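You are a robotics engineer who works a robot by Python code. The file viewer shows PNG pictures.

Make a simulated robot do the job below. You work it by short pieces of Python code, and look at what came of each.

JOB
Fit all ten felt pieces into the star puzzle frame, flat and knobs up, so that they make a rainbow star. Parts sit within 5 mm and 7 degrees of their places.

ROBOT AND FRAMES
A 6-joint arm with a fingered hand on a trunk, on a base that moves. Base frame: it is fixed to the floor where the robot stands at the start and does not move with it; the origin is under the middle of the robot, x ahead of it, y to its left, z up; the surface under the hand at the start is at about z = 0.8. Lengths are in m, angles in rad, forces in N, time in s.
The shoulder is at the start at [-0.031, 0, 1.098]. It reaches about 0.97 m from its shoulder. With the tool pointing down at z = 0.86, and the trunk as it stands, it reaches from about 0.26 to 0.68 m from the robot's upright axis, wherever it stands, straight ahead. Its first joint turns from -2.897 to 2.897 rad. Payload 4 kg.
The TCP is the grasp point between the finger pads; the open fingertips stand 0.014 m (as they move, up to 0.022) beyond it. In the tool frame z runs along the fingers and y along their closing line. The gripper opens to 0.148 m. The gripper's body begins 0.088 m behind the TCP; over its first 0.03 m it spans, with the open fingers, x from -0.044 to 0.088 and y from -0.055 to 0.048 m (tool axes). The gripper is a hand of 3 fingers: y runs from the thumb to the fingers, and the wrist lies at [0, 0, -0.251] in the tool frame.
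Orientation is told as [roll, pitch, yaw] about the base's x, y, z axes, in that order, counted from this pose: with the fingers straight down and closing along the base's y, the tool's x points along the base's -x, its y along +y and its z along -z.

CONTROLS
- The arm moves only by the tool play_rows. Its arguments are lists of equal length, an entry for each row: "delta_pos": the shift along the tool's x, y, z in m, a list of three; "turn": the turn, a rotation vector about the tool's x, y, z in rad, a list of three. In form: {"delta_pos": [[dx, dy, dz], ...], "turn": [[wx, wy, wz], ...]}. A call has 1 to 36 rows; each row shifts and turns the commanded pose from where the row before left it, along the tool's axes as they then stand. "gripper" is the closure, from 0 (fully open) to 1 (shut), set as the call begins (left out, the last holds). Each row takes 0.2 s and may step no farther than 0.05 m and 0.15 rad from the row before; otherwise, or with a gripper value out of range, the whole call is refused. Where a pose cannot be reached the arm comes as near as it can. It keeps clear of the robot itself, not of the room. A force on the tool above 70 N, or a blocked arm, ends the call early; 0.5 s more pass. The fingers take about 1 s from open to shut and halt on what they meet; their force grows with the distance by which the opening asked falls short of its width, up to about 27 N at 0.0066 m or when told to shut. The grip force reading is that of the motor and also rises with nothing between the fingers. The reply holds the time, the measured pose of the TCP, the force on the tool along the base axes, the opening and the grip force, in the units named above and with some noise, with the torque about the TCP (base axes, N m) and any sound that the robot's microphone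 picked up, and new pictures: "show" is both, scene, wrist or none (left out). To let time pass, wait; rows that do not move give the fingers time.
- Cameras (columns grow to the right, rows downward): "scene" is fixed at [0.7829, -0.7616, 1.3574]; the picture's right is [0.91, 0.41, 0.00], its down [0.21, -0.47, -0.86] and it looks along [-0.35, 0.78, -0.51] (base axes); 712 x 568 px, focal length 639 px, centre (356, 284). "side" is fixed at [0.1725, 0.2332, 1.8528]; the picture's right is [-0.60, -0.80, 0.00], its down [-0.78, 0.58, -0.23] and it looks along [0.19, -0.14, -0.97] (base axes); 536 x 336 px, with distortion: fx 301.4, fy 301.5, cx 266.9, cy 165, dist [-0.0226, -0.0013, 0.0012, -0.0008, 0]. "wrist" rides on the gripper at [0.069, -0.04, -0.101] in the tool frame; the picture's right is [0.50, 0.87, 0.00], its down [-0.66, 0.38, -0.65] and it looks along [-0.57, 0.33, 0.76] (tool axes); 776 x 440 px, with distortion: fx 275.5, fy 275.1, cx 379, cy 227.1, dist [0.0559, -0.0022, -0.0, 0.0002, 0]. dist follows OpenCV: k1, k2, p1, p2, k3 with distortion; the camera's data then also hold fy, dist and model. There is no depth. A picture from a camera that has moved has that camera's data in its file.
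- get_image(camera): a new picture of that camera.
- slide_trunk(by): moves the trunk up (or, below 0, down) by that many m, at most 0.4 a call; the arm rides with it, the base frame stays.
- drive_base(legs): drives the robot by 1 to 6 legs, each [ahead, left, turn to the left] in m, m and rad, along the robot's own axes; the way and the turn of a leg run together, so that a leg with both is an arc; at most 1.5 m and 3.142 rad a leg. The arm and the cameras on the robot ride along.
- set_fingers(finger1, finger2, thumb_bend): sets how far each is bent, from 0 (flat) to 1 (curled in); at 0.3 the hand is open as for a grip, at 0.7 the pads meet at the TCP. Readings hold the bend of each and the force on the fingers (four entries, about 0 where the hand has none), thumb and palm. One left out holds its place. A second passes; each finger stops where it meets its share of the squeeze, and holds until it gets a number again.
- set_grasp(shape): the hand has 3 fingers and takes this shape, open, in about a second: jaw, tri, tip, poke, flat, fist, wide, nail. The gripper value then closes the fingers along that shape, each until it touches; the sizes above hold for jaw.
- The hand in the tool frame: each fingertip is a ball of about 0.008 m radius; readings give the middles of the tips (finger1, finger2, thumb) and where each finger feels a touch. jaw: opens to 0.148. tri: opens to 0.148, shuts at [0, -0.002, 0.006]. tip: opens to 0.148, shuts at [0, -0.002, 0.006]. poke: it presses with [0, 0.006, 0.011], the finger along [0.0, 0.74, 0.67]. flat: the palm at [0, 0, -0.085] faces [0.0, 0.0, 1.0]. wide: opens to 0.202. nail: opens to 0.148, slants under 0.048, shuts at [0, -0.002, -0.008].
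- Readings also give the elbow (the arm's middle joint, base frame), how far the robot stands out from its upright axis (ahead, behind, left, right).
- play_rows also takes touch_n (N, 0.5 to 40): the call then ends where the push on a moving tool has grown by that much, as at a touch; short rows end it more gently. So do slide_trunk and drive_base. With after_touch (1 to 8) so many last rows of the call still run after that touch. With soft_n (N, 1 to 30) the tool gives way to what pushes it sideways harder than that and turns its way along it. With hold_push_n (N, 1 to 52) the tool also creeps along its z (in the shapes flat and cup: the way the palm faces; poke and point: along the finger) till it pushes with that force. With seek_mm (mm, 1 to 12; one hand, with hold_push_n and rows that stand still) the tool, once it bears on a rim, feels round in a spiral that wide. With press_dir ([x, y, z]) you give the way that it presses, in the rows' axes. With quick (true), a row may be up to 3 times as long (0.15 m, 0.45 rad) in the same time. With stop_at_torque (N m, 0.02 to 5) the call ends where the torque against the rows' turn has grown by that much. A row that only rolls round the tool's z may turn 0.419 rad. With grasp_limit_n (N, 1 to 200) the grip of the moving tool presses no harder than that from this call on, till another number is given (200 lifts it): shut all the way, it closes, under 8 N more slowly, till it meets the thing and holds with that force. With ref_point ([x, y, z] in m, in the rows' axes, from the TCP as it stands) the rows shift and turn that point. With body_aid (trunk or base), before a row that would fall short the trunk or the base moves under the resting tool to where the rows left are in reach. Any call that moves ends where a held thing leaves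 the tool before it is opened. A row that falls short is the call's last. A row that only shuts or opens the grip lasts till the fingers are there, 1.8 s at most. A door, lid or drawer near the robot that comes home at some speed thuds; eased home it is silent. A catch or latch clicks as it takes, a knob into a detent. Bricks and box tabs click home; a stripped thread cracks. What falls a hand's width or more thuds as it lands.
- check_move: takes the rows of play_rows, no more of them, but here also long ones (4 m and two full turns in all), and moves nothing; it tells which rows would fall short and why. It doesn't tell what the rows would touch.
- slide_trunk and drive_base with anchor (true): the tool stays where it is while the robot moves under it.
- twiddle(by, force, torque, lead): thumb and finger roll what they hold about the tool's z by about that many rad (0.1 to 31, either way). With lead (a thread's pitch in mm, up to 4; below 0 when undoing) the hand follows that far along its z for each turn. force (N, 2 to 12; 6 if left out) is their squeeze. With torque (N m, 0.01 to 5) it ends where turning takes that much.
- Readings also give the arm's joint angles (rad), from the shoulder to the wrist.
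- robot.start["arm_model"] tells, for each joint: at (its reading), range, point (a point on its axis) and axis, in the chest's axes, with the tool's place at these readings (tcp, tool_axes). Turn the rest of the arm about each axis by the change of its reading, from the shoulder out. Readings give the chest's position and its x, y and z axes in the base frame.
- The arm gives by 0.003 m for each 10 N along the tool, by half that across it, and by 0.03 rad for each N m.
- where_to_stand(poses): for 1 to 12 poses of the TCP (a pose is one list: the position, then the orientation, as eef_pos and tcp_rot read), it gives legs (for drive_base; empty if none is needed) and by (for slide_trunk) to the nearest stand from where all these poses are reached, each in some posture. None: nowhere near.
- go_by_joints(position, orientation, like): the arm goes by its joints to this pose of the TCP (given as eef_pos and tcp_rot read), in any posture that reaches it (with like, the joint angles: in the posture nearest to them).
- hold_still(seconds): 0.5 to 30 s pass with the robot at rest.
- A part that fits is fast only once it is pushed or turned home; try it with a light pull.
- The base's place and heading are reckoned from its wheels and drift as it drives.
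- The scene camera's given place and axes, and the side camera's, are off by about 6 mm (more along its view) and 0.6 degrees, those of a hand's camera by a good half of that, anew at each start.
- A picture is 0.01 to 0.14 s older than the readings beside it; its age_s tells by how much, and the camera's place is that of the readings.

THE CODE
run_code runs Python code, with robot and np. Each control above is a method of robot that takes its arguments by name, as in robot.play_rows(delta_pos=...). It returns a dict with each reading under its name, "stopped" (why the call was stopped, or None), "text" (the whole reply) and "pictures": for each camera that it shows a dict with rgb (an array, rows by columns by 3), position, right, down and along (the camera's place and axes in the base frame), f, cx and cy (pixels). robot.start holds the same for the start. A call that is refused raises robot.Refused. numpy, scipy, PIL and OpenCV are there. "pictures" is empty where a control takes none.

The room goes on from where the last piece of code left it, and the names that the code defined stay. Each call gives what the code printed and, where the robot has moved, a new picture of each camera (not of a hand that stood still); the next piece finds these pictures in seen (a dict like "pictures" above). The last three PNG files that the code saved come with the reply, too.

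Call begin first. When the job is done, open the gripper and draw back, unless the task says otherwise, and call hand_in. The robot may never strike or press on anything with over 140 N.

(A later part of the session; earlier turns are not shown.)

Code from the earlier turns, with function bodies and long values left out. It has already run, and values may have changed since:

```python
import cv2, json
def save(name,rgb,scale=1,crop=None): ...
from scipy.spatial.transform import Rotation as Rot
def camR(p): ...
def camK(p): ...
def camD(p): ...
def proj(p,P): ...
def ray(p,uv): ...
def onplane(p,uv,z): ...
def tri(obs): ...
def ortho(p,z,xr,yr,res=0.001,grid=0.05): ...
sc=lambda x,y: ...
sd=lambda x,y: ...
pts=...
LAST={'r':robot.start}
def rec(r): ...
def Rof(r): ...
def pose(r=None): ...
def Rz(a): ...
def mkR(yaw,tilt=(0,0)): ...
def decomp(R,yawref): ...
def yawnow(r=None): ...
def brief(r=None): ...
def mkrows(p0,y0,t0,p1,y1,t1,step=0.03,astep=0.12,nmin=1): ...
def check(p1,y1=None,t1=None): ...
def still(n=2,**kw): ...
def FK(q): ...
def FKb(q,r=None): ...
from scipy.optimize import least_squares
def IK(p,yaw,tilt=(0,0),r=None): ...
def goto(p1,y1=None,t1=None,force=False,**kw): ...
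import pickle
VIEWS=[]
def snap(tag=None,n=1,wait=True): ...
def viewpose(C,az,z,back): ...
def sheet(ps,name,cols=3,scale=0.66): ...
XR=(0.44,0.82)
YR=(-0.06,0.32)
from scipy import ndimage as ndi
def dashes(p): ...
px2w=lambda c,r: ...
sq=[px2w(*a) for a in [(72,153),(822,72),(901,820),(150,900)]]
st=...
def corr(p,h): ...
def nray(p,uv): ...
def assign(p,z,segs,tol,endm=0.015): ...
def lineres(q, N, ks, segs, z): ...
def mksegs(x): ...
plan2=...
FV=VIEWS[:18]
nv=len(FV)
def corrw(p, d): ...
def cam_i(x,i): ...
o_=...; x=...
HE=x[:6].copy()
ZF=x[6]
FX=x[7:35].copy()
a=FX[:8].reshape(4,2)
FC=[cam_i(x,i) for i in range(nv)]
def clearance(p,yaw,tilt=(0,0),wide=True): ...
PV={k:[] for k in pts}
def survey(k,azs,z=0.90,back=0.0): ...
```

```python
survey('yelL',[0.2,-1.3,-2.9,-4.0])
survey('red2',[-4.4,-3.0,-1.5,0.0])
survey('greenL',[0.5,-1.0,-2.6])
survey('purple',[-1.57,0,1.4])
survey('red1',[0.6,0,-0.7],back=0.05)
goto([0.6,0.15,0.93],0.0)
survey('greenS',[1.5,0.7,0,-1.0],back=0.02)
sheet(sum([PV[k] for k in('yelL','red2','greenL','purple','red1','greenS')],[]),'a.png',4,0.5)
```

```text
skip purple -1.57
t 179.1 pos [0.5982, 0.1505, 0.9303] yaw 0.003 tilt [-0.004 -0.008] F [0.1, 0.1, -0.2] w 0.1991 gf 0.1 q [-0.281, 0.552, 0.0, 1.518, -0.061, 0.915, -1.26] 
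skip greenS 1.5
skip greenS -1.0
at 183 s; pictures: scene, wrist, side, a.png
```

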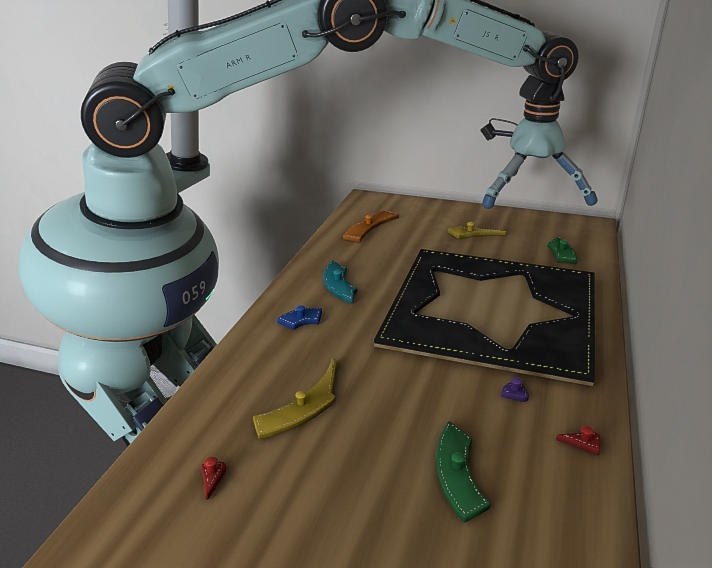

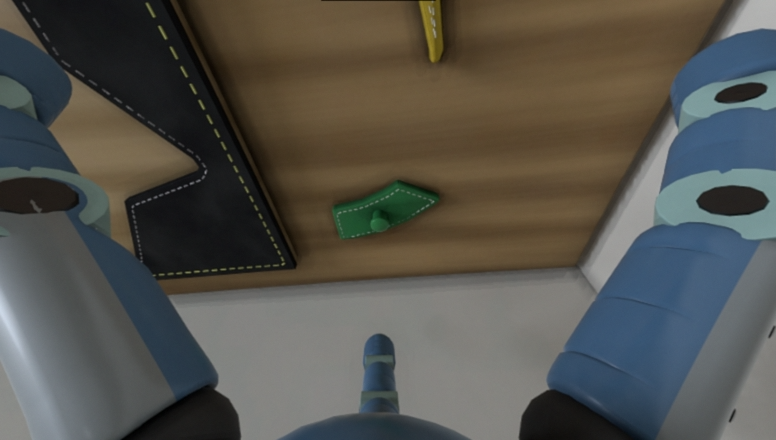

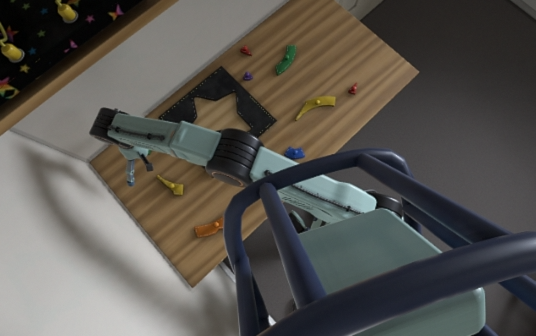

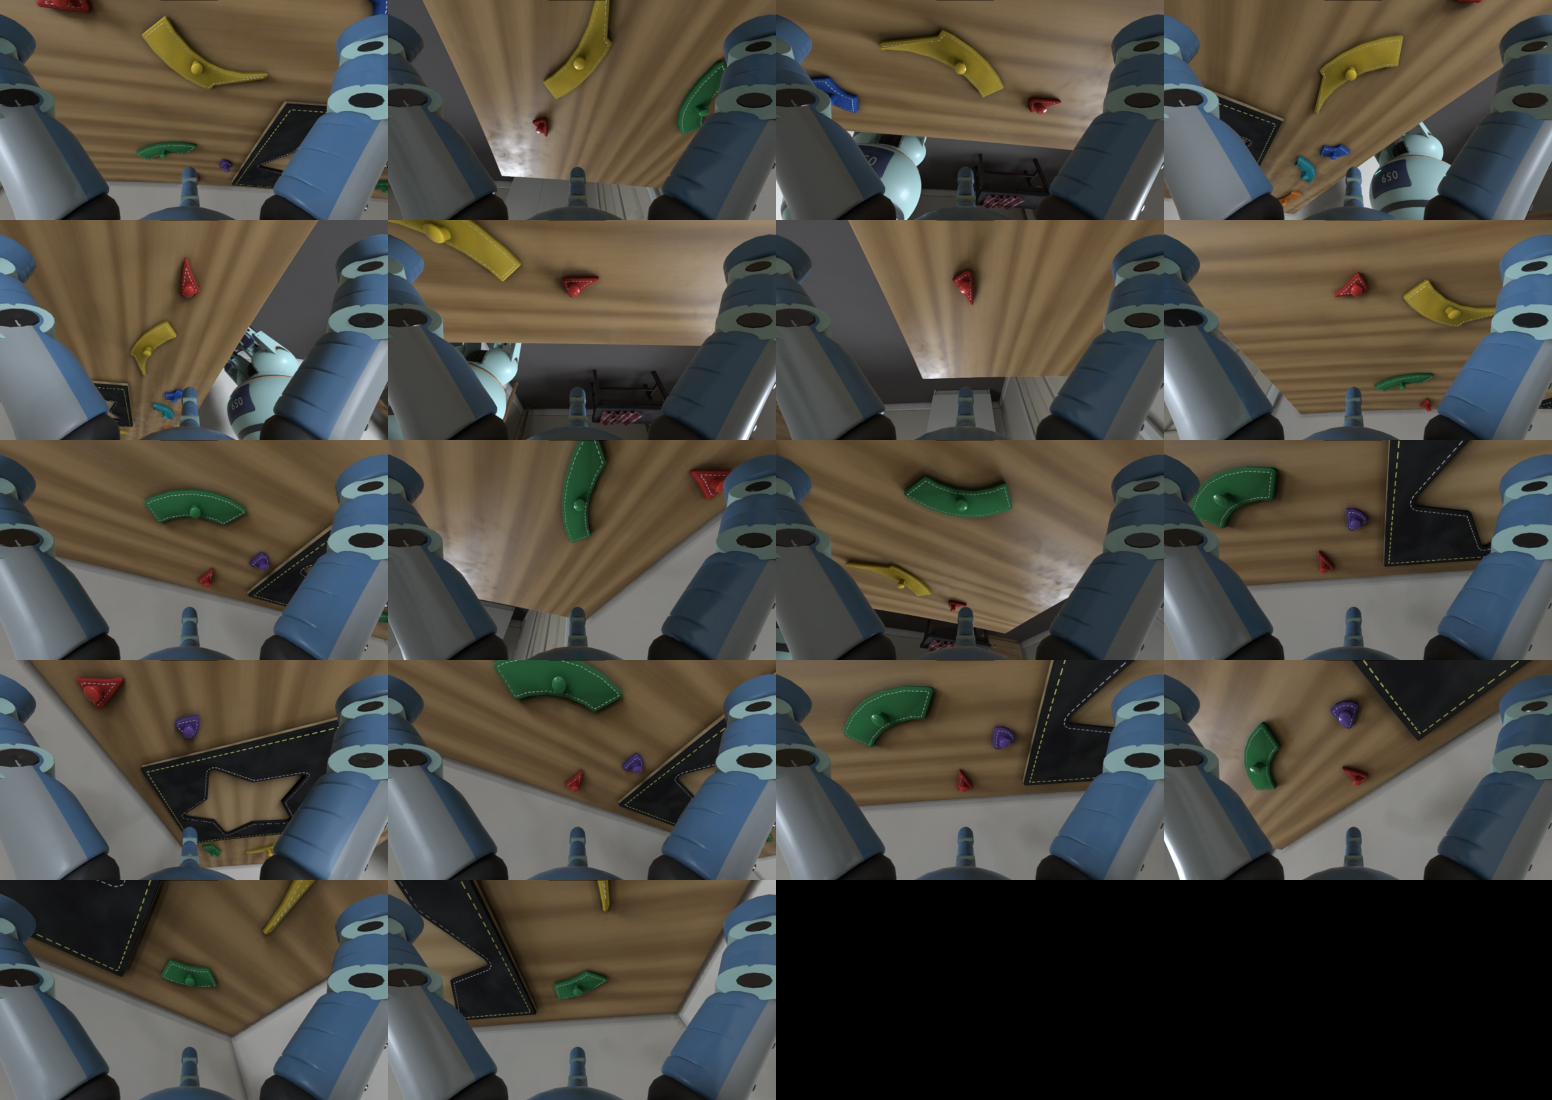

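```python
goto([0.52,0.15,0.97],-0.5)
pickle.dump((VIEWS,HE,ZF,FX),open('views.pkl','wb'))
PV['red1']+= [PV['purple'][1],PV['greenL'][1]]
PV['purple']+=[PV['red1'][1],PV['red1'][2]]
PV['greenS']+=[PV['yelS'][2],PV['yelS'][0]]
names=['purple','blue','teal','greenS','greenL','yelS','yelL','orange','red1','red2']
def tile(p,k,z,half=0.1,res=0.0005):
    x,y=pts[k]; return ortho(corr(p,HE),z,(x-half,x+half),(y-half,y+half),res,None)[:int(2*half/res)-1,:int(2*half/res)-1]
def rowimg(k,z,half,res):
    ims=[tile(p,k,z,half,res) for p in PV[k][-4:]]
    while len(ims)<4: ims.append(np.zeros_like(ims[0]))
    return np.hstack(ims)
save('a.png',np.vstack([rowimg(k,0.81,0.05,0.00025) for k in ('purple','blue','red1','red2')]))
save('b.png',np.vstack([rowimg(k,0.81,0.08,0.0004) for k in ('teal','greenS','greenL','yelS')]))
save('c.png',np.vstack([rowimg(k,0.81,0.12,0.0006) for k in ('yelL','orange')]))
```

```text
t 185.5 pos [0.52, 0.1484, 0.9707] yaw -0.499 tilt [-0.001 -0.003] F [-0.3, 0.0, -0.4] w 0.1991 gf 0.1 q [-0.325, 0.325, 0.0, 1.796, -0.066, 0.873, -0.709]
at 185 s; pictures: scene, wrist, side, a.png, b.png, c.png
```

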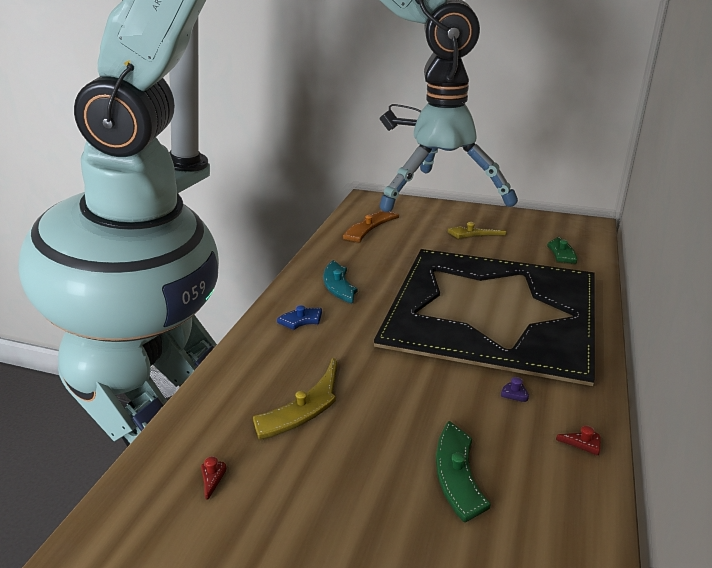

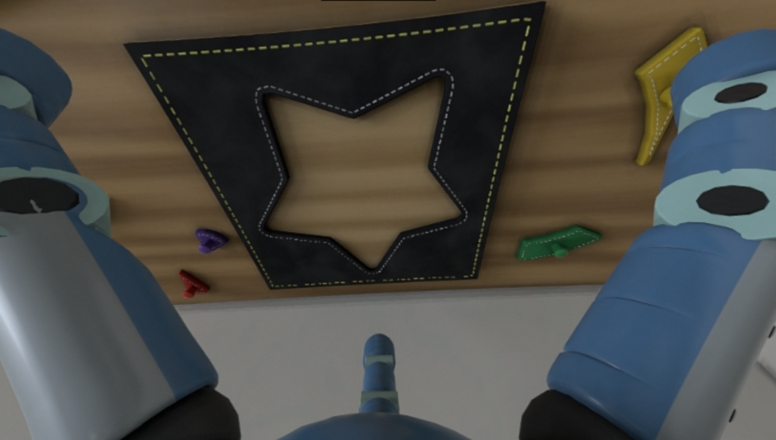

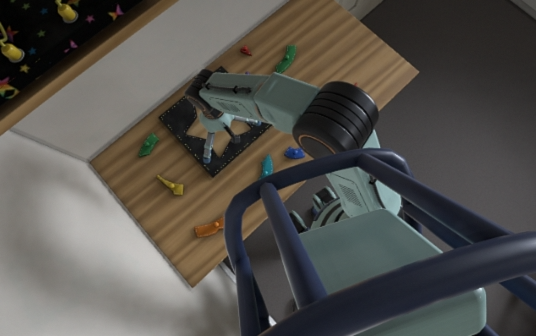

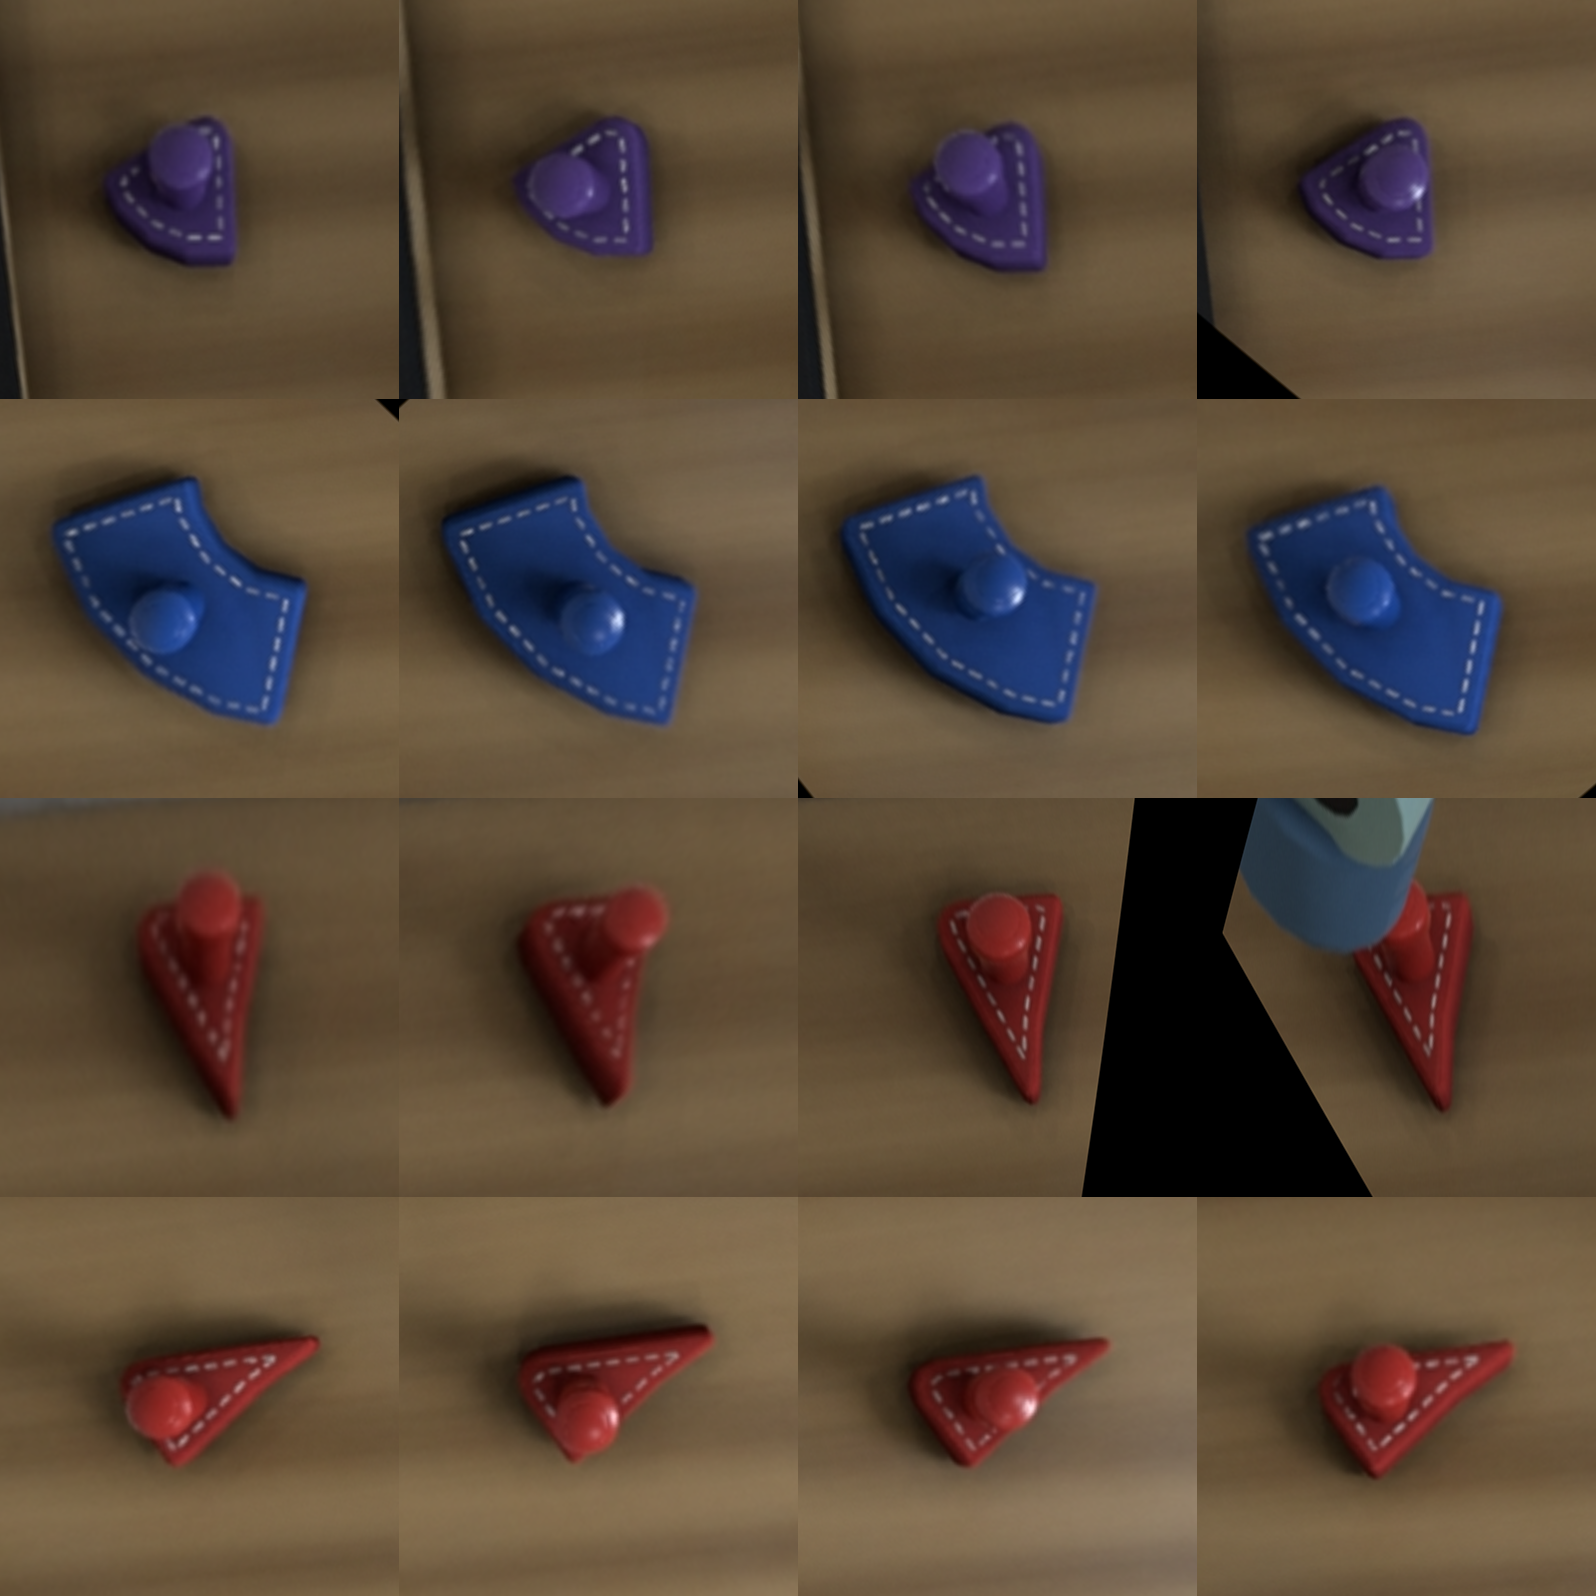

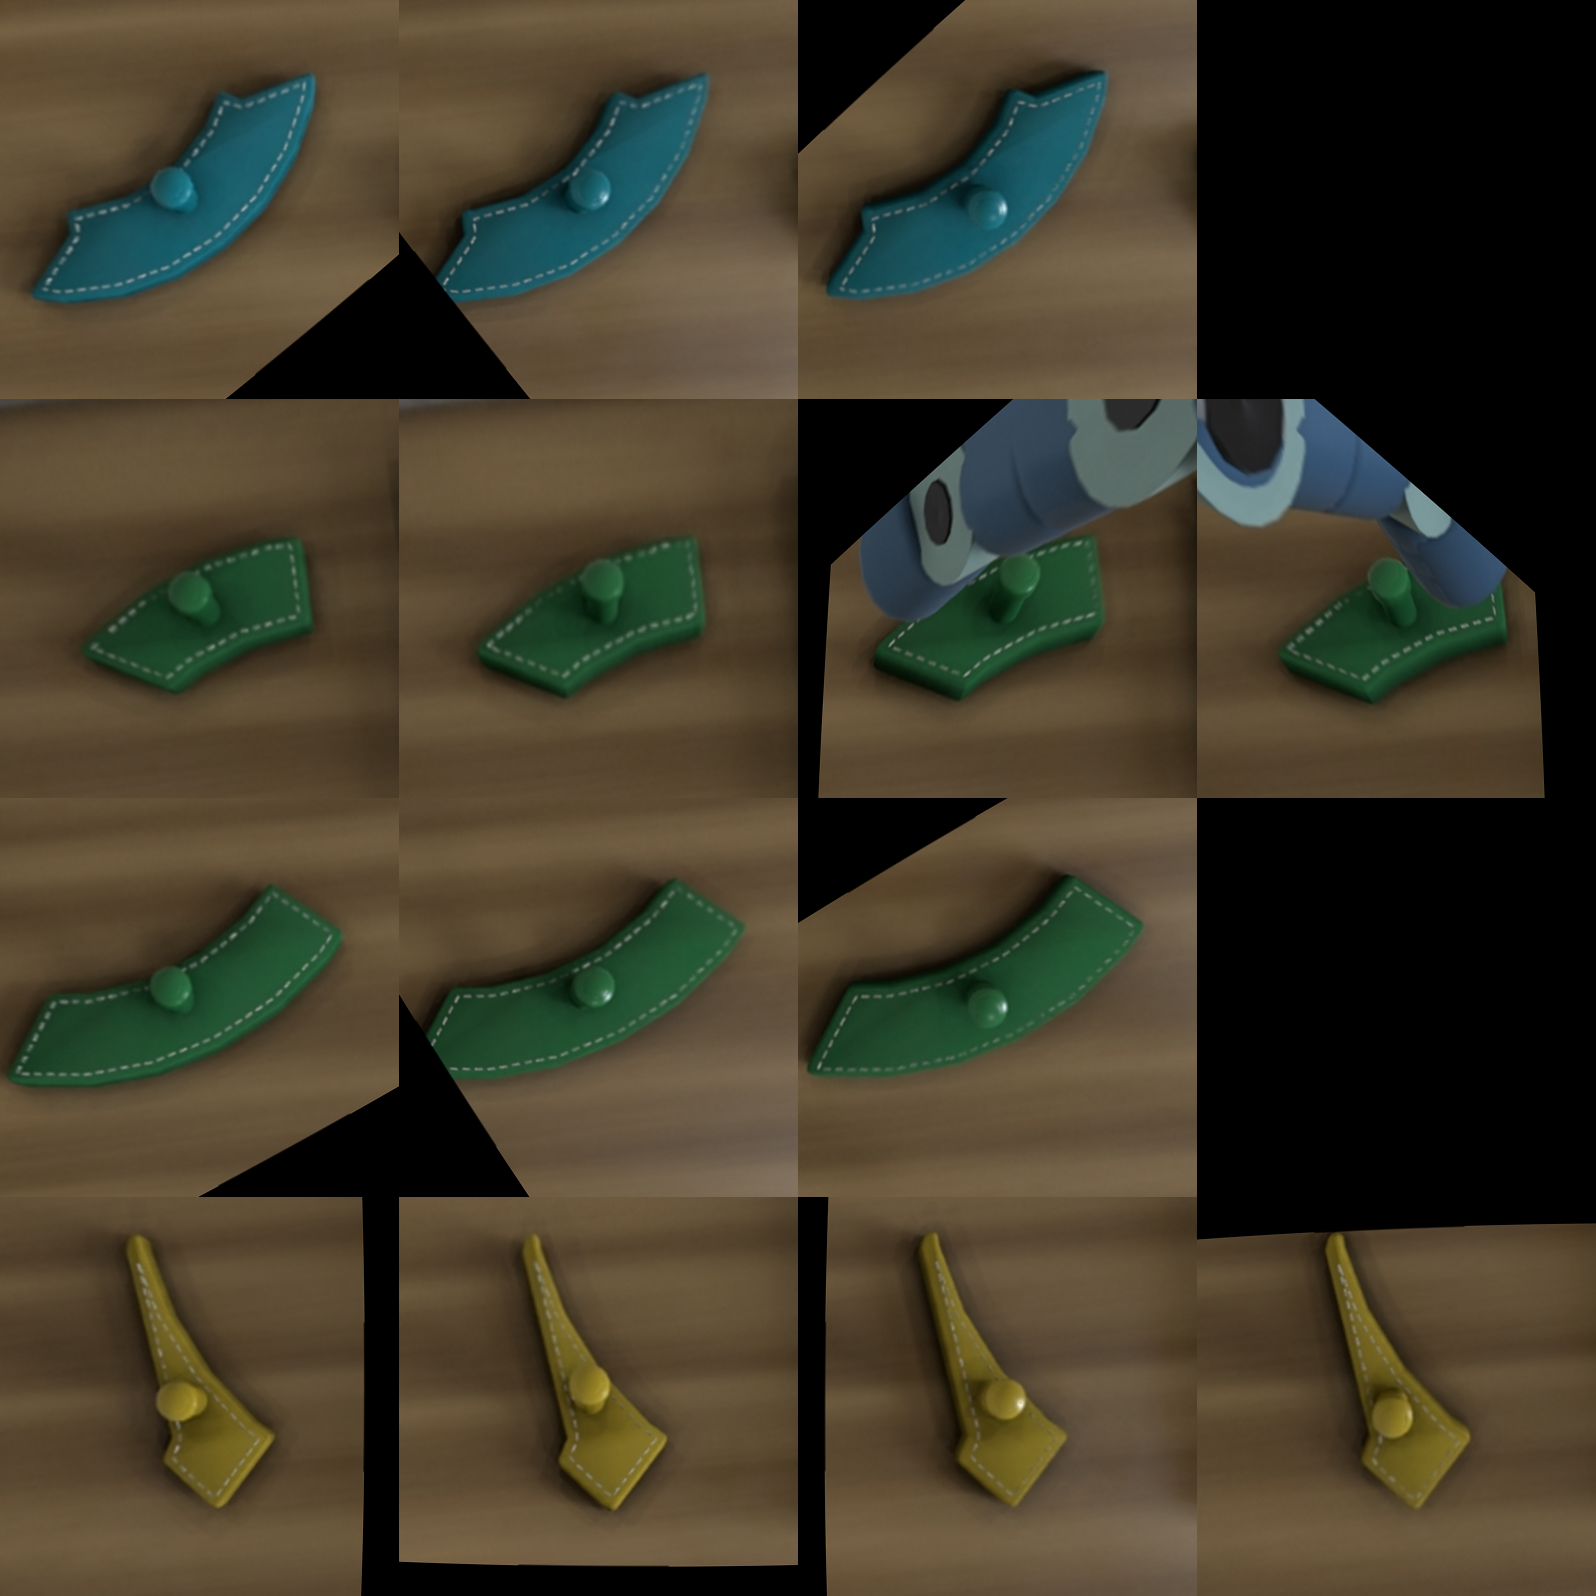

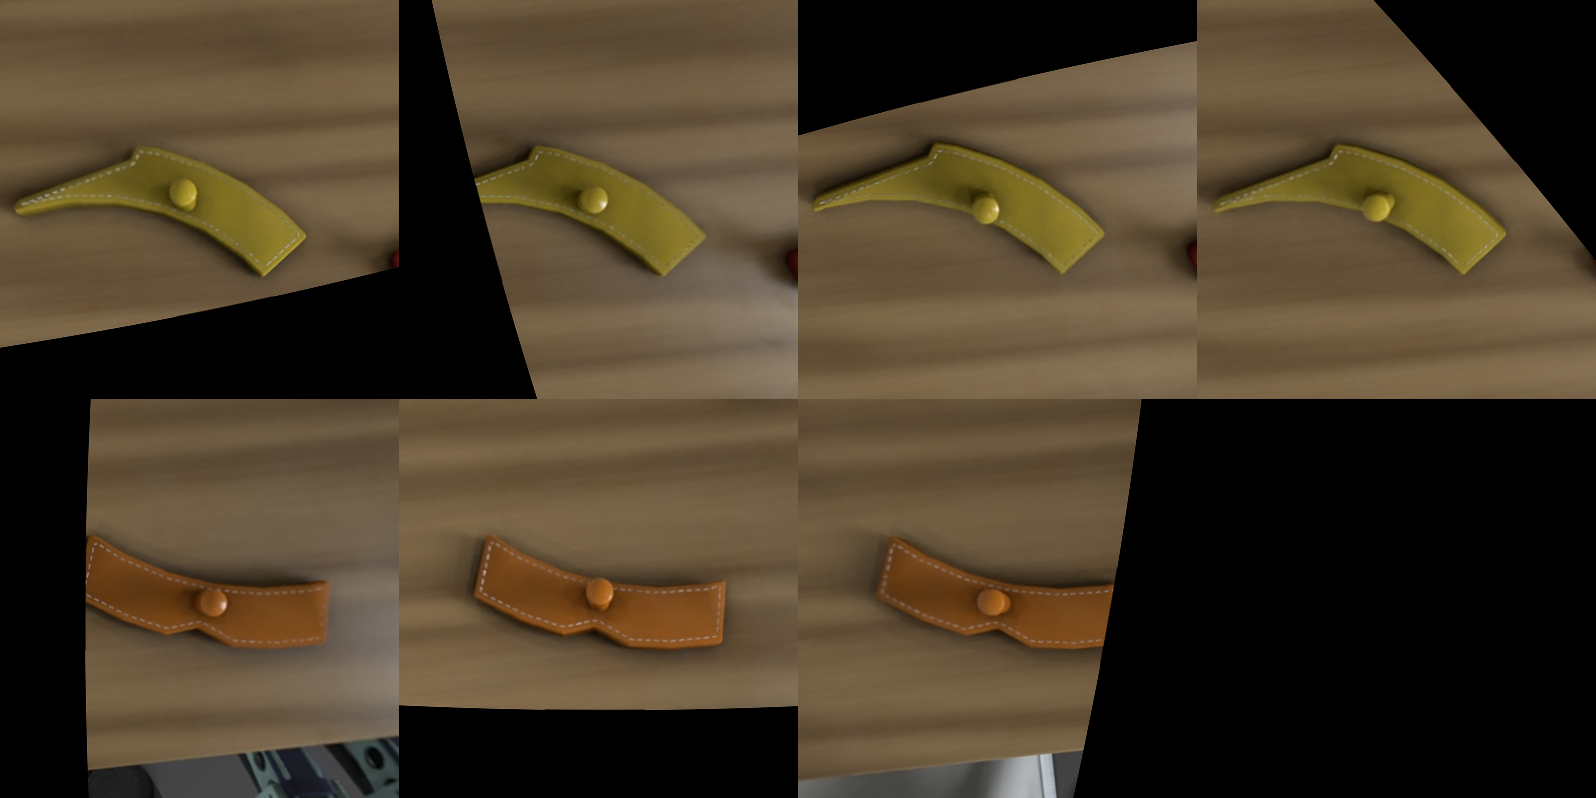

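```python
HUE={'purple':268,'blue':221,'teal':190,'greenS':140,'greenL':140,'yelS':50,'yelL':50,'orange':24,'red1':0,'red2':0}
def hsv(rgb):
    h=cv2.cvtColor(rgb.astype(np.float32)/255,cv2.COLOR_RGB2HSV); return h[...,0],h[...,1],h[...,2]
def cmask(rgb,k):
    h,s_,v=hsv(rgb); dh=abs((h-HUE[k]+180)%360-180)
    if k=='orange': m=(dh<8)&(s_>0.66)
    elif k.startswith('yel'): m=(dh<9)&(s_>0.58)
    elif k.startswith('red'): m=(dh<12)&(s_>0.55)
    elif k=='blue': m=(dh<12)&(s_>0.66)
    elif k=='teal': m=(dh<12)&(s_>0.55)
    else: m=(dh<25)&(s_>0.35)
    return m&(v>0.06)
def stitchmap(p,k):
    rgb=p['rgb']; g=rgb.astype(np.float32).min(2)
    th=g-cv2.morphologyEx(g,cv2.MORPH_OPEN,cv2.getStructuringElement(cv2.MORPH_ELLIPSE,(5,5)))
    m=cv2.morphologyEx(cmask(rgb,k).astype(np.uint8),cv2.MORPH_CLOSE,cv2.getStructuringElement(cv2.MORPH_ELLIPSE,(7,7)))
    return th*m
def gridxy(c,half,res):
    n=int(round(2*half/res)); xs=c[0]+half-np.arange(n)*res; ys=c[1]+half-np.arange(n)*res
    Y,X=np.meshgrid(ys,xs); return X,Y
def warp(p,img,X,Y,z,border=0,interp=cv2.INTER_LINEAR):
    uv=proj(p,np.stack([X,Y,np.full_like(X,z)],-1)).astype(np.float32)
    return cv2.remap(img,uv[...,0],uv[...,1],interp,borderMode=cv2.BORDER_CONSTANT,borderValue=border)
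HALF={'purple':0.04,'blue':0.05,'teal':0.08,'greenS':0.07,'greenL':0.09,'yelS':0.08,'yelL':0.125,'orange':0.1,'red1':0.045,'red2':0.045}
RES=0.00025
def bestshift(a,b,m=20):
    c=cv2.matchTemplate(b,a[m:-m,m:-m],cv2.TM_CCORR); i,j=np.unravel_index(c.argmax(),c.shape)
    def sub(l,m_,r): return 0.5*(l-r)/(l-2*m_+r)
    di=sub(c[i-1,j],c[i,j],c[i+1,j]) if 0<i<2*m else 0; dj=sub(c[i,j-1],c[i,j],c[i,j+1]) if 0<j<2*m else 0
    return np.array([i+di-m,j+dj-m])
AL={}
for k in names:
    X,Y=gridxy(pts[k],HALF[k],RES); cams=[corr(p,HE) for p in PV[k]]
    S=[cv2.GaussianBlur(np.minimum(warp(c,stitchmap(c,k),X,Y,0.812),50),(0,0),1.5) for c in cams]
    sh=np.array([-bestshift(S[0],s_)*RES for s_ in S])
    T=np.array([(np.array(pts[k])-c['position'][:2])/(c['position'][2]-0.812) for c in cams])
    a=(T-T.mean(0)).ravel(); b=(sh-sh.mean(0)).ravel(); dz=a@b/(a@a)
    print(k,'ztop %.4f'%(0.812+dz),'res',np.round((b-dz*a)*1000,1))
    AL[k]=(sh,T)
```

```text
purple ztop 0.8086 res [ 0.9  0.7 -0.3 -0.3 -0.6 -0.2 -0.1 -0.2]
blue ztop 0.8099 res [-0.3 -0.4 -0.3  0.3  1.5  0.1 -1.  -0. ]
teal ztop 0.8092 res [ 0.1 -0.3  0.1  0.  -0.3  0.2]
greenS ztop 0.8099 res [-0.2 -0.3  0.4  0.5  0.7 -0.2 -0.9  0. ]
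greenL ztop 0.8099 res [-1.4  1.2  0.8 -0.8  0.6 -0.4]
yelS ztop 0.8107 res [-0.1 -0.1  0.   0.9  0.6  0.4 -0.5 -1.1]
yelL ztop 0.8094 res [ 0.3  0.4 -0.2 -0.1  0.1  0.1 -0.2 -0.4]
orange ztop 0.8108 res [-0.1 -0.3  0.5  1.  -0.4 -0.7]
red1 ztop 0.8078 res [-0.4  0.4 -0.1  0.2  0.1  0.1 -0.4  0.4  0.8 -1.1]
red2 ztop 0.8099 res [-0.2  0.7  0.5 -0.1 -0.  -0.  -0.3 -0.6]
at 185 s; pictures: none, as the robot has not moved
```

```python
ZP=0.8098
CAMS={}
for k in names:
    sh,T=AL[k]; e=sh-(ZP-0.812)*T; e-=e.mean(0)
    CAMS[k]=[corrw(corr(p,HE),np.r_[-e[i],0,0,0,0]) for i,p in enumerate(PV[k])]
def softmask(p,k):
    rgb=p['rgb'].astype(np.float32); m=cmask(p['rgb'],k).astype(np.uint8)
    m=cv2.morphologyEx(m,cv2.MORPH_CLOSE,cv2.getStructuringElement(cv2.MORPH_ELLIPSE,(5,5)))
    return ndi.binary_fill_holes(m).astype(np.float32)
FUSE={}
tiles=[]
for k in names:
    X,Y=gridxy(pts[k],HALF[k],RES)
    cams=CAMS[k]
    rg=np.array([warp(c,c['rgb'],X,Y,ZP,interp=cv2.INTER_CUBIC) for c in cams]).astype(np.float32)
    val=np.array([warp(c,np.ones(c['rgb'].shape[:2],np.float32),X,Y,ZP) for c in cams])>0.99
    rg[~val]=np.nan
    FUSE[k]=np.nan_to_num(np.nanmedian(rg,0)).astype(np.uint8)
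def pad(a,h,w):
    o=np.zeros((h,w,3),np.uint8); o[:a.shape[0],:a.shape[1]]=a; return o
save('a.png',np.vstack([np.hstack([pad(FUSE[k],400,400) for k in('purple','blue','red1','red2')]),pad(np.hstack([pad(FUSE[k],720,640 if k!='greenL' else 720) for k in('teal','greenL')]),720,1600)]))
crops=[]
for k,p in [('red1',PV['purple'][0]),('blue',PV['teal'][1]),('teal',PV['blue'][3]),('yelS',PV['orange'][1]),('greenS',PV['greenS'][1]),('blue',PV['blue'][1])]:
    u=proj(corr(p,HE),np.r_[pts[k],0.815]).round().astype(int)
    crops.append(cv2.resize(p['rgb'][max(0,u[1]-30):u[1]+30,u[0]-30:u[0]+30][::-1,::-1],(480,480),interpolation=cv2.INTER_CUBIC))
save('b.png',np.vstack([np.hstack(crops[:3]),np.hstack(crops[3:])]))
```

```text
at 185 s; pictures: a.png, b.png
```

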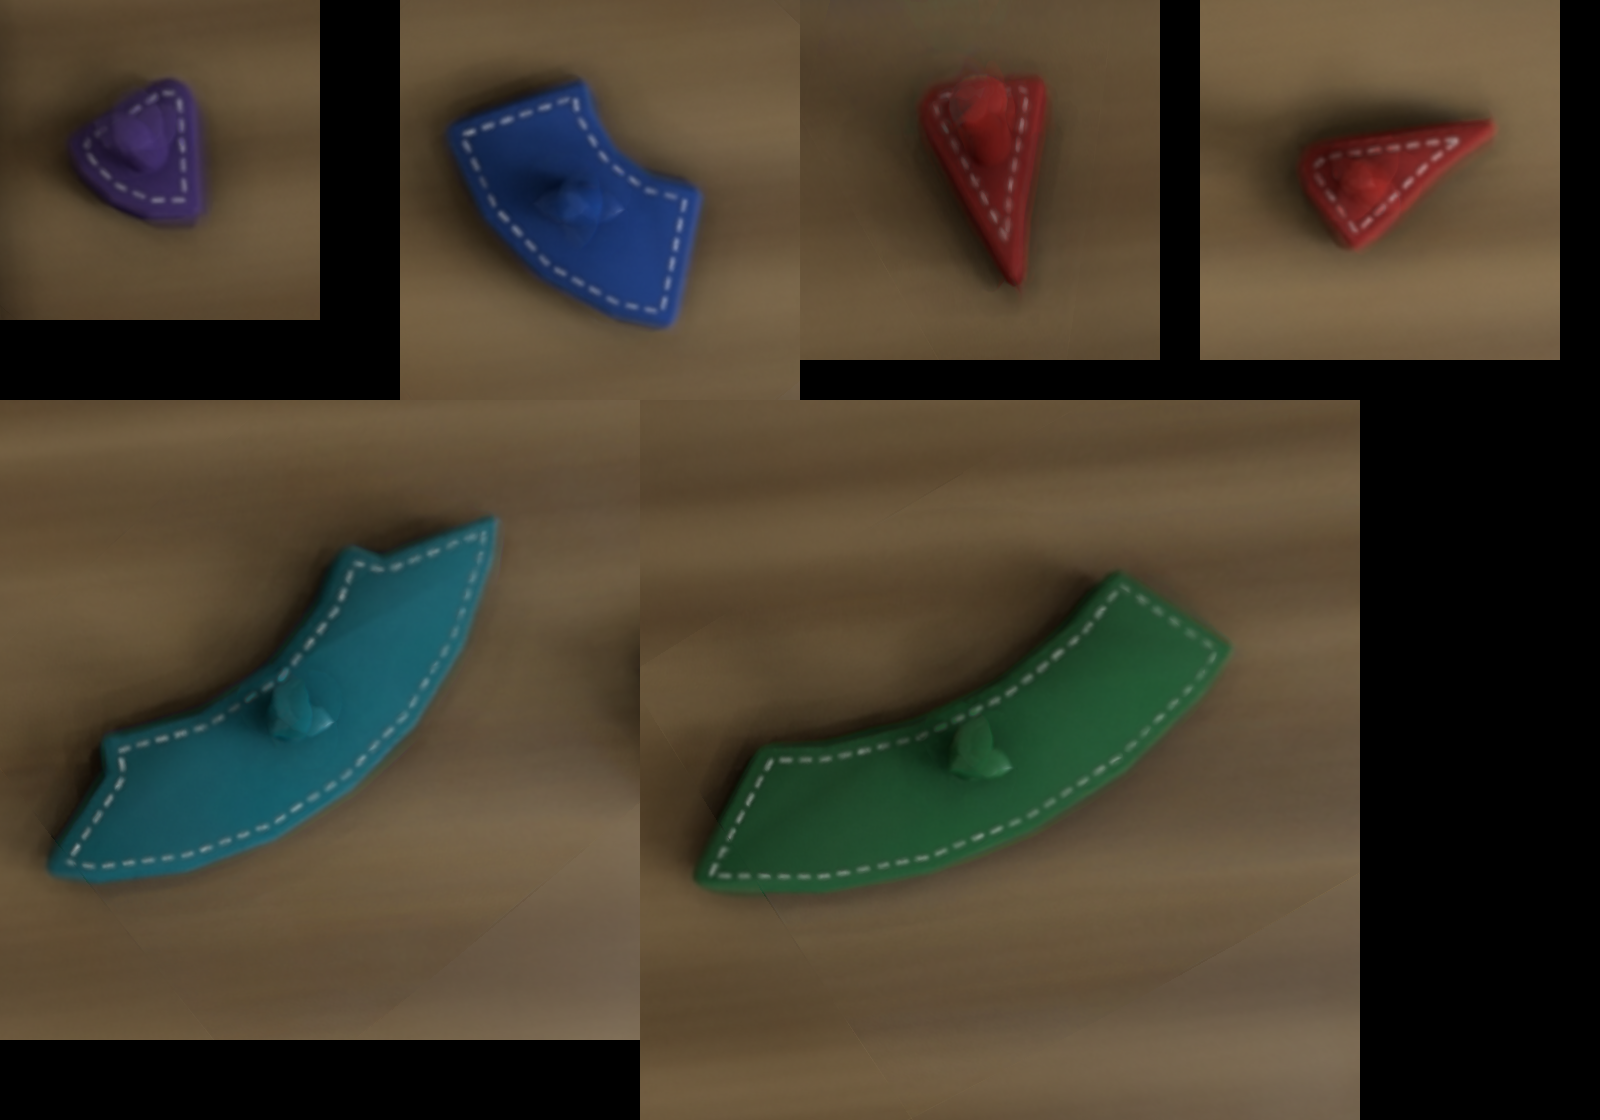

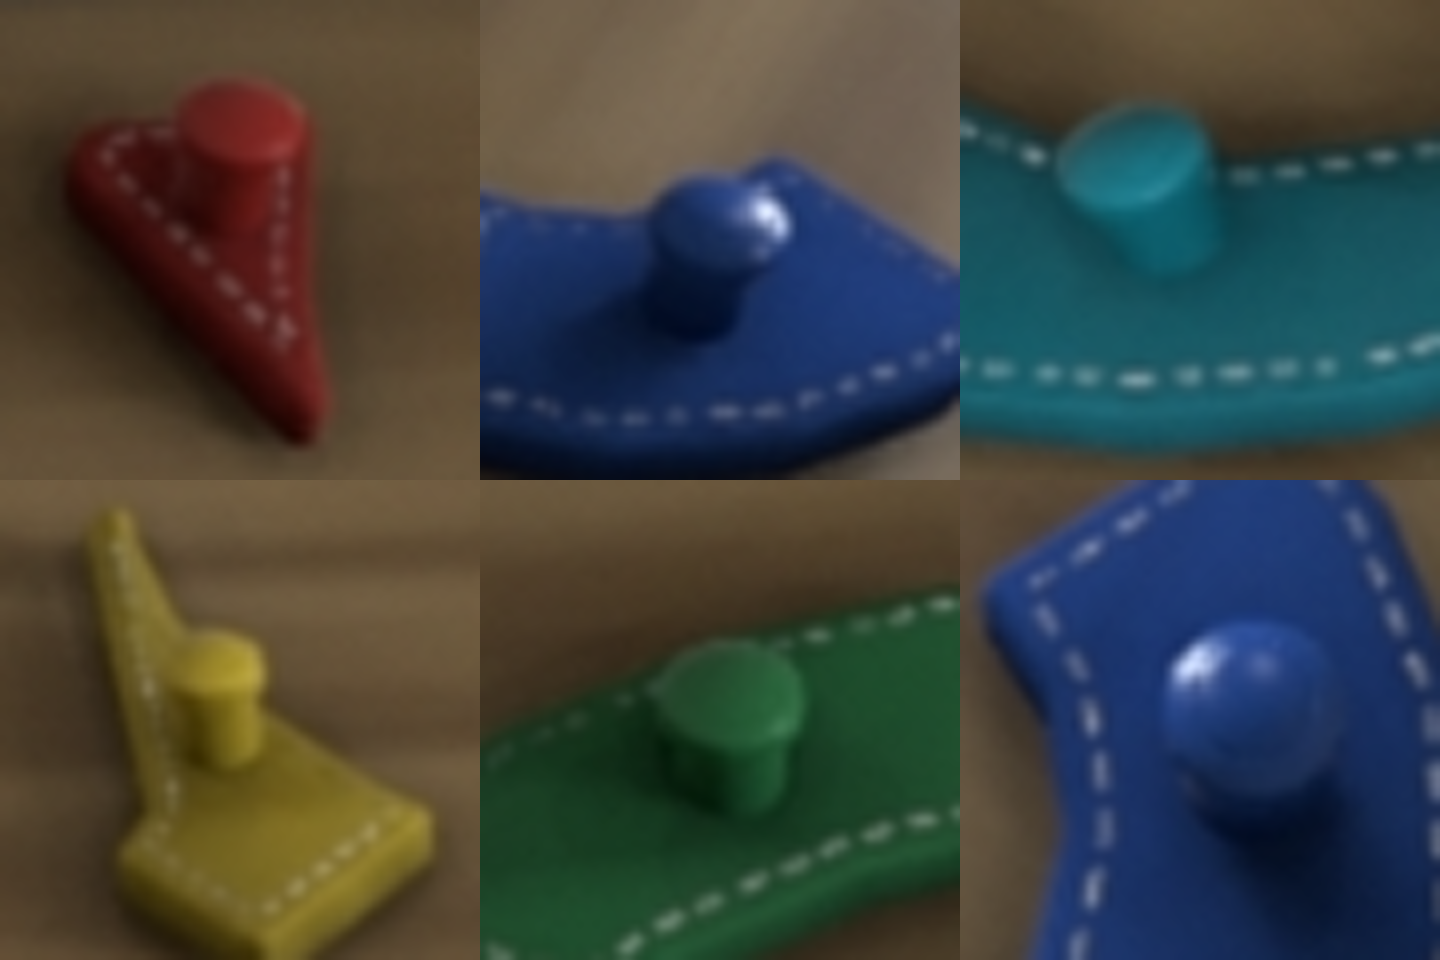

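```python
from scipy.optimize import minimize
TH=np.linspace(0,2*np.pi,72,endpoint=False)
def samp(img,uv):
    return cv2.remap(img,uv[...,0].astype(np.float32).reshape(-1,1),uv[...,1].astype(np.float32).reshape(-1,1),cv2.INTER_CUBIC).reshape(uv.shape[:-1]+img.shape[2:])
def ringscore(c,img,x,y,z,r,d=0.0005):
    D=np.c_[np.cos(TH),np.sin(TH),0*TH]; C_=np.array([x,y,z])
    a=samp(img,proj(c,C_+(r-d)*D)); b=samp(img,proj(c,C_+(r+d)*D))
    return np.minimum(np.linalg.norm(a-b,axis=1),0.25).mean()
def logimg(c): return np.log(c['rgb'].astype(np.float32)+12)
KN0={'purple':(145,148),'blue':(178,205),'red1':(190,140),'red2':(168,183),'teal':(295,318),'greenL':(337,355)}
KNOB={}
for k in names:
    cams=CAMS[k]; ims=[logimg(c) for c in cams]
    if k in KN0: c0=np.array([pts[k][0]+HALF[k]-KN0[k][1]*RES,pts[k][1]+HALF[k]-KN0[k][0]*RES])
    else: c0={'greenS':np.array([0.70+0.08-(612-399)*0.0004,0.385+0.08-206*0.0004]),'yelS':np.array([0.515+0.08-(1401-1197)*0.0004,0.39+0.08-195*0.0004]),'yelL':np.array([0.455+0.12-200*0.0006,-0.215+0.12-187*0.0006]),'orange':np.array([0.315+0.12-(602-399)*0.0006,0.345+0.12-203*0.0006])}[k]
    F=lambda v:-sum(ringscore(c,i,v[0]*1e-3,v[1]*1e-3,v[2]*1e-3,v[3]*1e-3) for c,i in zip(cams,ims))/len(cams)
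    best=min(((F(v),v) for v in [(c0[0]*1e3+a,c0[1]*1e3+b,z,7.3) for a in np.arange(-3,3.1,0.75) for b in np.arange(-3,3.1,0.75) for z in (822,824,826)]))
    o=minimize(F,best[1],method='Nelder-Mead',options=dict(initial_simplex=np.array(best[1])+np.vstack([np.zeros(4),np.eye(4)*0.5]),xatol=0.02,fatol=1e-4))
    print(k,np.round(o.x,2),round(o.fun,3),np.round(o.x[:2]-c0*1e3,1)); KNOB[k]=o.x*1e-3
```

```text
purple [702.59 -65.88 823.99   7.66] -0.242 [-0.4  0.4]
blue [352.98 -21.89 824.17   7.56] -0.232 [ 0.2 -0.4]
teal [355.76 107.64 824.34   7.47] -0.234 [0.3 1.4]
greenS [695.1  383.24 824.18   7.66] -0.239 [0.3 0.6]
greenL [ 670.79 -233.11  824.14    7.52] -0.241 [-0.5  1.1]
yelS [513.69 392.92 824.43   7.68] -0.237 [0.3 0.9]
yelL [ 454.2  -206.79  824.44    7.38] -0.234 [-0.8  0.4]
orange [313.42 344.15 824.26   7.65] -0.245 [0.2 1. ]
red1 [ 799.41 -126.94  822.73    7.04] -0.207 [-0.6  0.6]
red2 [ 416.45 -351.38  824.13    7.35] -0.236 [0.2 0.6]
at 185 s; pictures: none, as the robot has not moved
```

```python
def fitknob(cams,c0,z=0.8242,r=0.0075,span=3):
    ims=[logimg(c) for c in cams]
    F=lambda v:-sum(ringscore(c,i,v[0]*1e-3,v[1]*1e-3,z,r) for c,i in zip(cams,ims))/len(cams)
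    best=min(((F(v),v) for v in [(c0[0]*1e3+a,c0[1]*1e3+b) for a in np.arange(-span,span+.1,0.6) for b in np.arange(-span,span+.1,0.6)]))
    o=minimize(F,best[1],method='Nelder-Mead',options=dict(initial_simplex=np.array(best[1])+np.vstack([np.zeros(2),np.eye(2)*0.4]),xatol=0.02,fatol=1e-4))
    return o.x*1e-3,-o.fun
for c in CAMS['red1']: print(fitknob([c],KNOB['red1']))
KN={k:fitknob(CAMS[k][:4],KNOB[k])[0] for k in names}; print(KN)
def colorsoft(p,k):
    # fraction of piece colour, from a chroma channel that is about 0 on the wood
    f=p['rgb'].astype(np.float32); R,G,B=f[...,0],f[...,1],f[...,2]
    m=softmask(p,k)
    return cv2.GaussianBlur(m,(0,0),0.6)
MOD={}
def resample(poly,ds):
    P=np.vstack([poly,poly[:1]]); s_=np.r_[0,np.cumsum(np.linalg.norm(np.diff(P,axis=0),axis=1))]
    t=np.arange(0,s_[-1],ds); return np.c_[np.interp(t,s_,P[:,0]),np.interp(t,s_,P[:,1])]
vis={}
for k in names:
    X,Y=gridxy(pts[k],HALF[k],RES); cams=CAMS[k]
    Ms=[];Ss=[]
    for c in cams:
        m=colorsoft(c,k); fin=cv2.dilate(FINGM,np.ones((5,5))) if 'FINGM' in globals() else None
        h,s_,v=hsv(c['rgb']); yy,xx=np.mgrid[:440,:776]
        occl=((xx<115)|(xx>650))
        m=np.where(occl,1,m).astype(np.float32)
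        Ms.append(np.minimum(warp(c,m,X,Y,ZP-0.001,1),warp(c,m,X,Y,ZP-0.009,1)))
        S=warp(c,stitchmap(c,k),X,Y,ZP,interp=cv2.INTER_CUBIC)
        val=warp(c,(~occl).astype(np.float32),X,Y,ZP)>0.99
        # hide the knob
        kk=np.zeros_like(val)
        for z in np.arange(ZP,0.8262,0.002):
            t=(c['position'][2]-ZP)/(c['position'][2]-z); cc=c['position'][:2]+(KN[k]-c['position'][:2])*t
            kk|=np.hypot(X-cc[0],Y-cc[1])<(0.0084 if z>0.821 else 0.006)*t
        Ss.append(np.where(val&~kk,S,np.nan))
    Ms=np.sort(np.array(Ms),0); M=Ms[0]
    lab,n=ndi.label(M>0.5); i0=int((X[0,0]-KN[k][0])/RES); j0=int((Y[0,0]-KN[k][1])/RES); M=(lab==lab[i0,j0])
    cs,_=cv2.findContours(M.astype(np.uint8),cv2.RETR_EXTERNAL,cv2.CHAIN_APPROX_NONE); c=max(cs,key=len)[:,0]
    out=np.c_[X[0,0]-c[:,1]*RES,Y[0,0]-c[:,0]*RES]; out=ndi.gaussian_filter1d(out,2,axis=0,mode='wrap')
    import warnings; warnings.simplefilter('ignore')
    S=np.nan_to_num(np.nanmean(np.array(Ss),0)); S=cv2.GaussianBlur(S.astype(np.float32),(0,0),2)
    dt=ndi.distance_transform_edt(M)*RES
    mx=(S==ndi.maximum_filter(S,11))&(S>7)&(dt>0.0012)&(dt<0.0055)
    D=[]
    for i,j in zip(*np.where(mx)):
        yy,xx=np.mgrid[i-7:i+8,j-7:j+8]; w=np.maximum(S[i-7:i+8,j-7:j+8]-0.5*S[i,j],0)*(np.hypot(yy-i,xx-j)<7.5)
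        D.append([X[0,0]-RES*(w*yy).sum()/w.sum(),Y[0,0]-RES*(w*xx).sum()/w.sum(),dt[i,j]])
    D=np.array(D)
    MOD[k]=dict(out=resample(out,0.0005)-KN[k],dash=D[:,:2]-KN[k],S=S,X0=X[0,0]-KN[k][0],Y0=Y[0,0]-KN[k][1])
    print(k,len(D),'inset',np.round(np.percentile(D[:,2],[10,50,90])*1000,2),'area',M.sum()*RES**2*1e4)
    im=FUSE[k].copy(); cv2.drawContours(im,[c[:,None]],-1,(255,255,255),1)
    for d in D: cv2.circle(im,(int(round((Y[0,0]-d[1])/RES)),int(round((X[0,0]-d[0])/RES))),2,(255,0,255),-1)
    cv2.circle(im,(j0,i0),24,(255,255,255),1)
    x0,y0=np.maximum(c.min(0)-20,0); x1,y1=c.max(0)+20; vis[k]=im[y0:y1,x0:x1]
def pack(ims,W=1600):
    rows=[];cur=[];w=0
    for a in ims:
        if w+a.shape[1]>W: rows.append(cur);cur=[];w=0
        cur.append(a); w+=a.shape[1]
    rows.append(cur); o=[]
    for r in rows:
        h=max(a.shape[0] for a in r); o.append(pad(np.hstack([pad(a,h,a.shape[1]) for a in r]),h,W))
    return np.vstack(o)
save('a.png',pack([vis[k] for k in names]))
```

```text
(array([ 0.79798663, -0.12786319]), np.float64(0.21394655108451843))
(array([ 0.79789384, -0.1267261 ]), np.float64(0.20703352987766266))
(array([ 0.79781358, -0.12636452]), np.float64(0.20452958345413208))
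(array([ 0.79953634, -0.12697663]), np.float64(0.25))
(array([ 0.79868453, -0.12717824]), np.float64(0.1352800726890564))
{'purple': array([ 0.70258997, -0.06593646]), 'blue': array([ 0.35301475, -0.02188543]), 'teal': array([0.35569759, 0.10765701]), 'greenS': array([0.69522143, 0.38318641]), 'greenL': array([ 0.67078608, -0.23308476]), 'yelS': array([0.51387224, 0.39279948]), 'yelL': array([ 0.45412908, -0.20692065]), 'orange': array([0.3135745 , 0.34412247]), 'red1': array([ 0.79788516, -0.1268571 ]), 'red2': array([ 0.41641587, -0.35136412])}
purple 17 inset [2.78 3.01 3.36] area 7.375
blue 13 inset [1.84 2.3  2.49] area 16.869374999999998
teal 59 inset [2.37 2.76 3.17] area 40.1425
greenS 33 inset [1.8  2.46 2.75] area 26.748124999999998
greenL 62 inset [2.83 3.05 3.26] area 45.54125
yelS 42 inset [3.21 4.05 4.37] area 21.795625
yelL 74 inset [2.92 3.72 4.35] area 49.65125
orange 64 inset [2.75 3.77 4.5 ] area 53.09375
red1 20 inset [2.65 3.18 3.5 ] area 8.021875
red2 16 inset [2.38 3.26 3.65] area 6.8175
at 185 s; pictures: a.png
```

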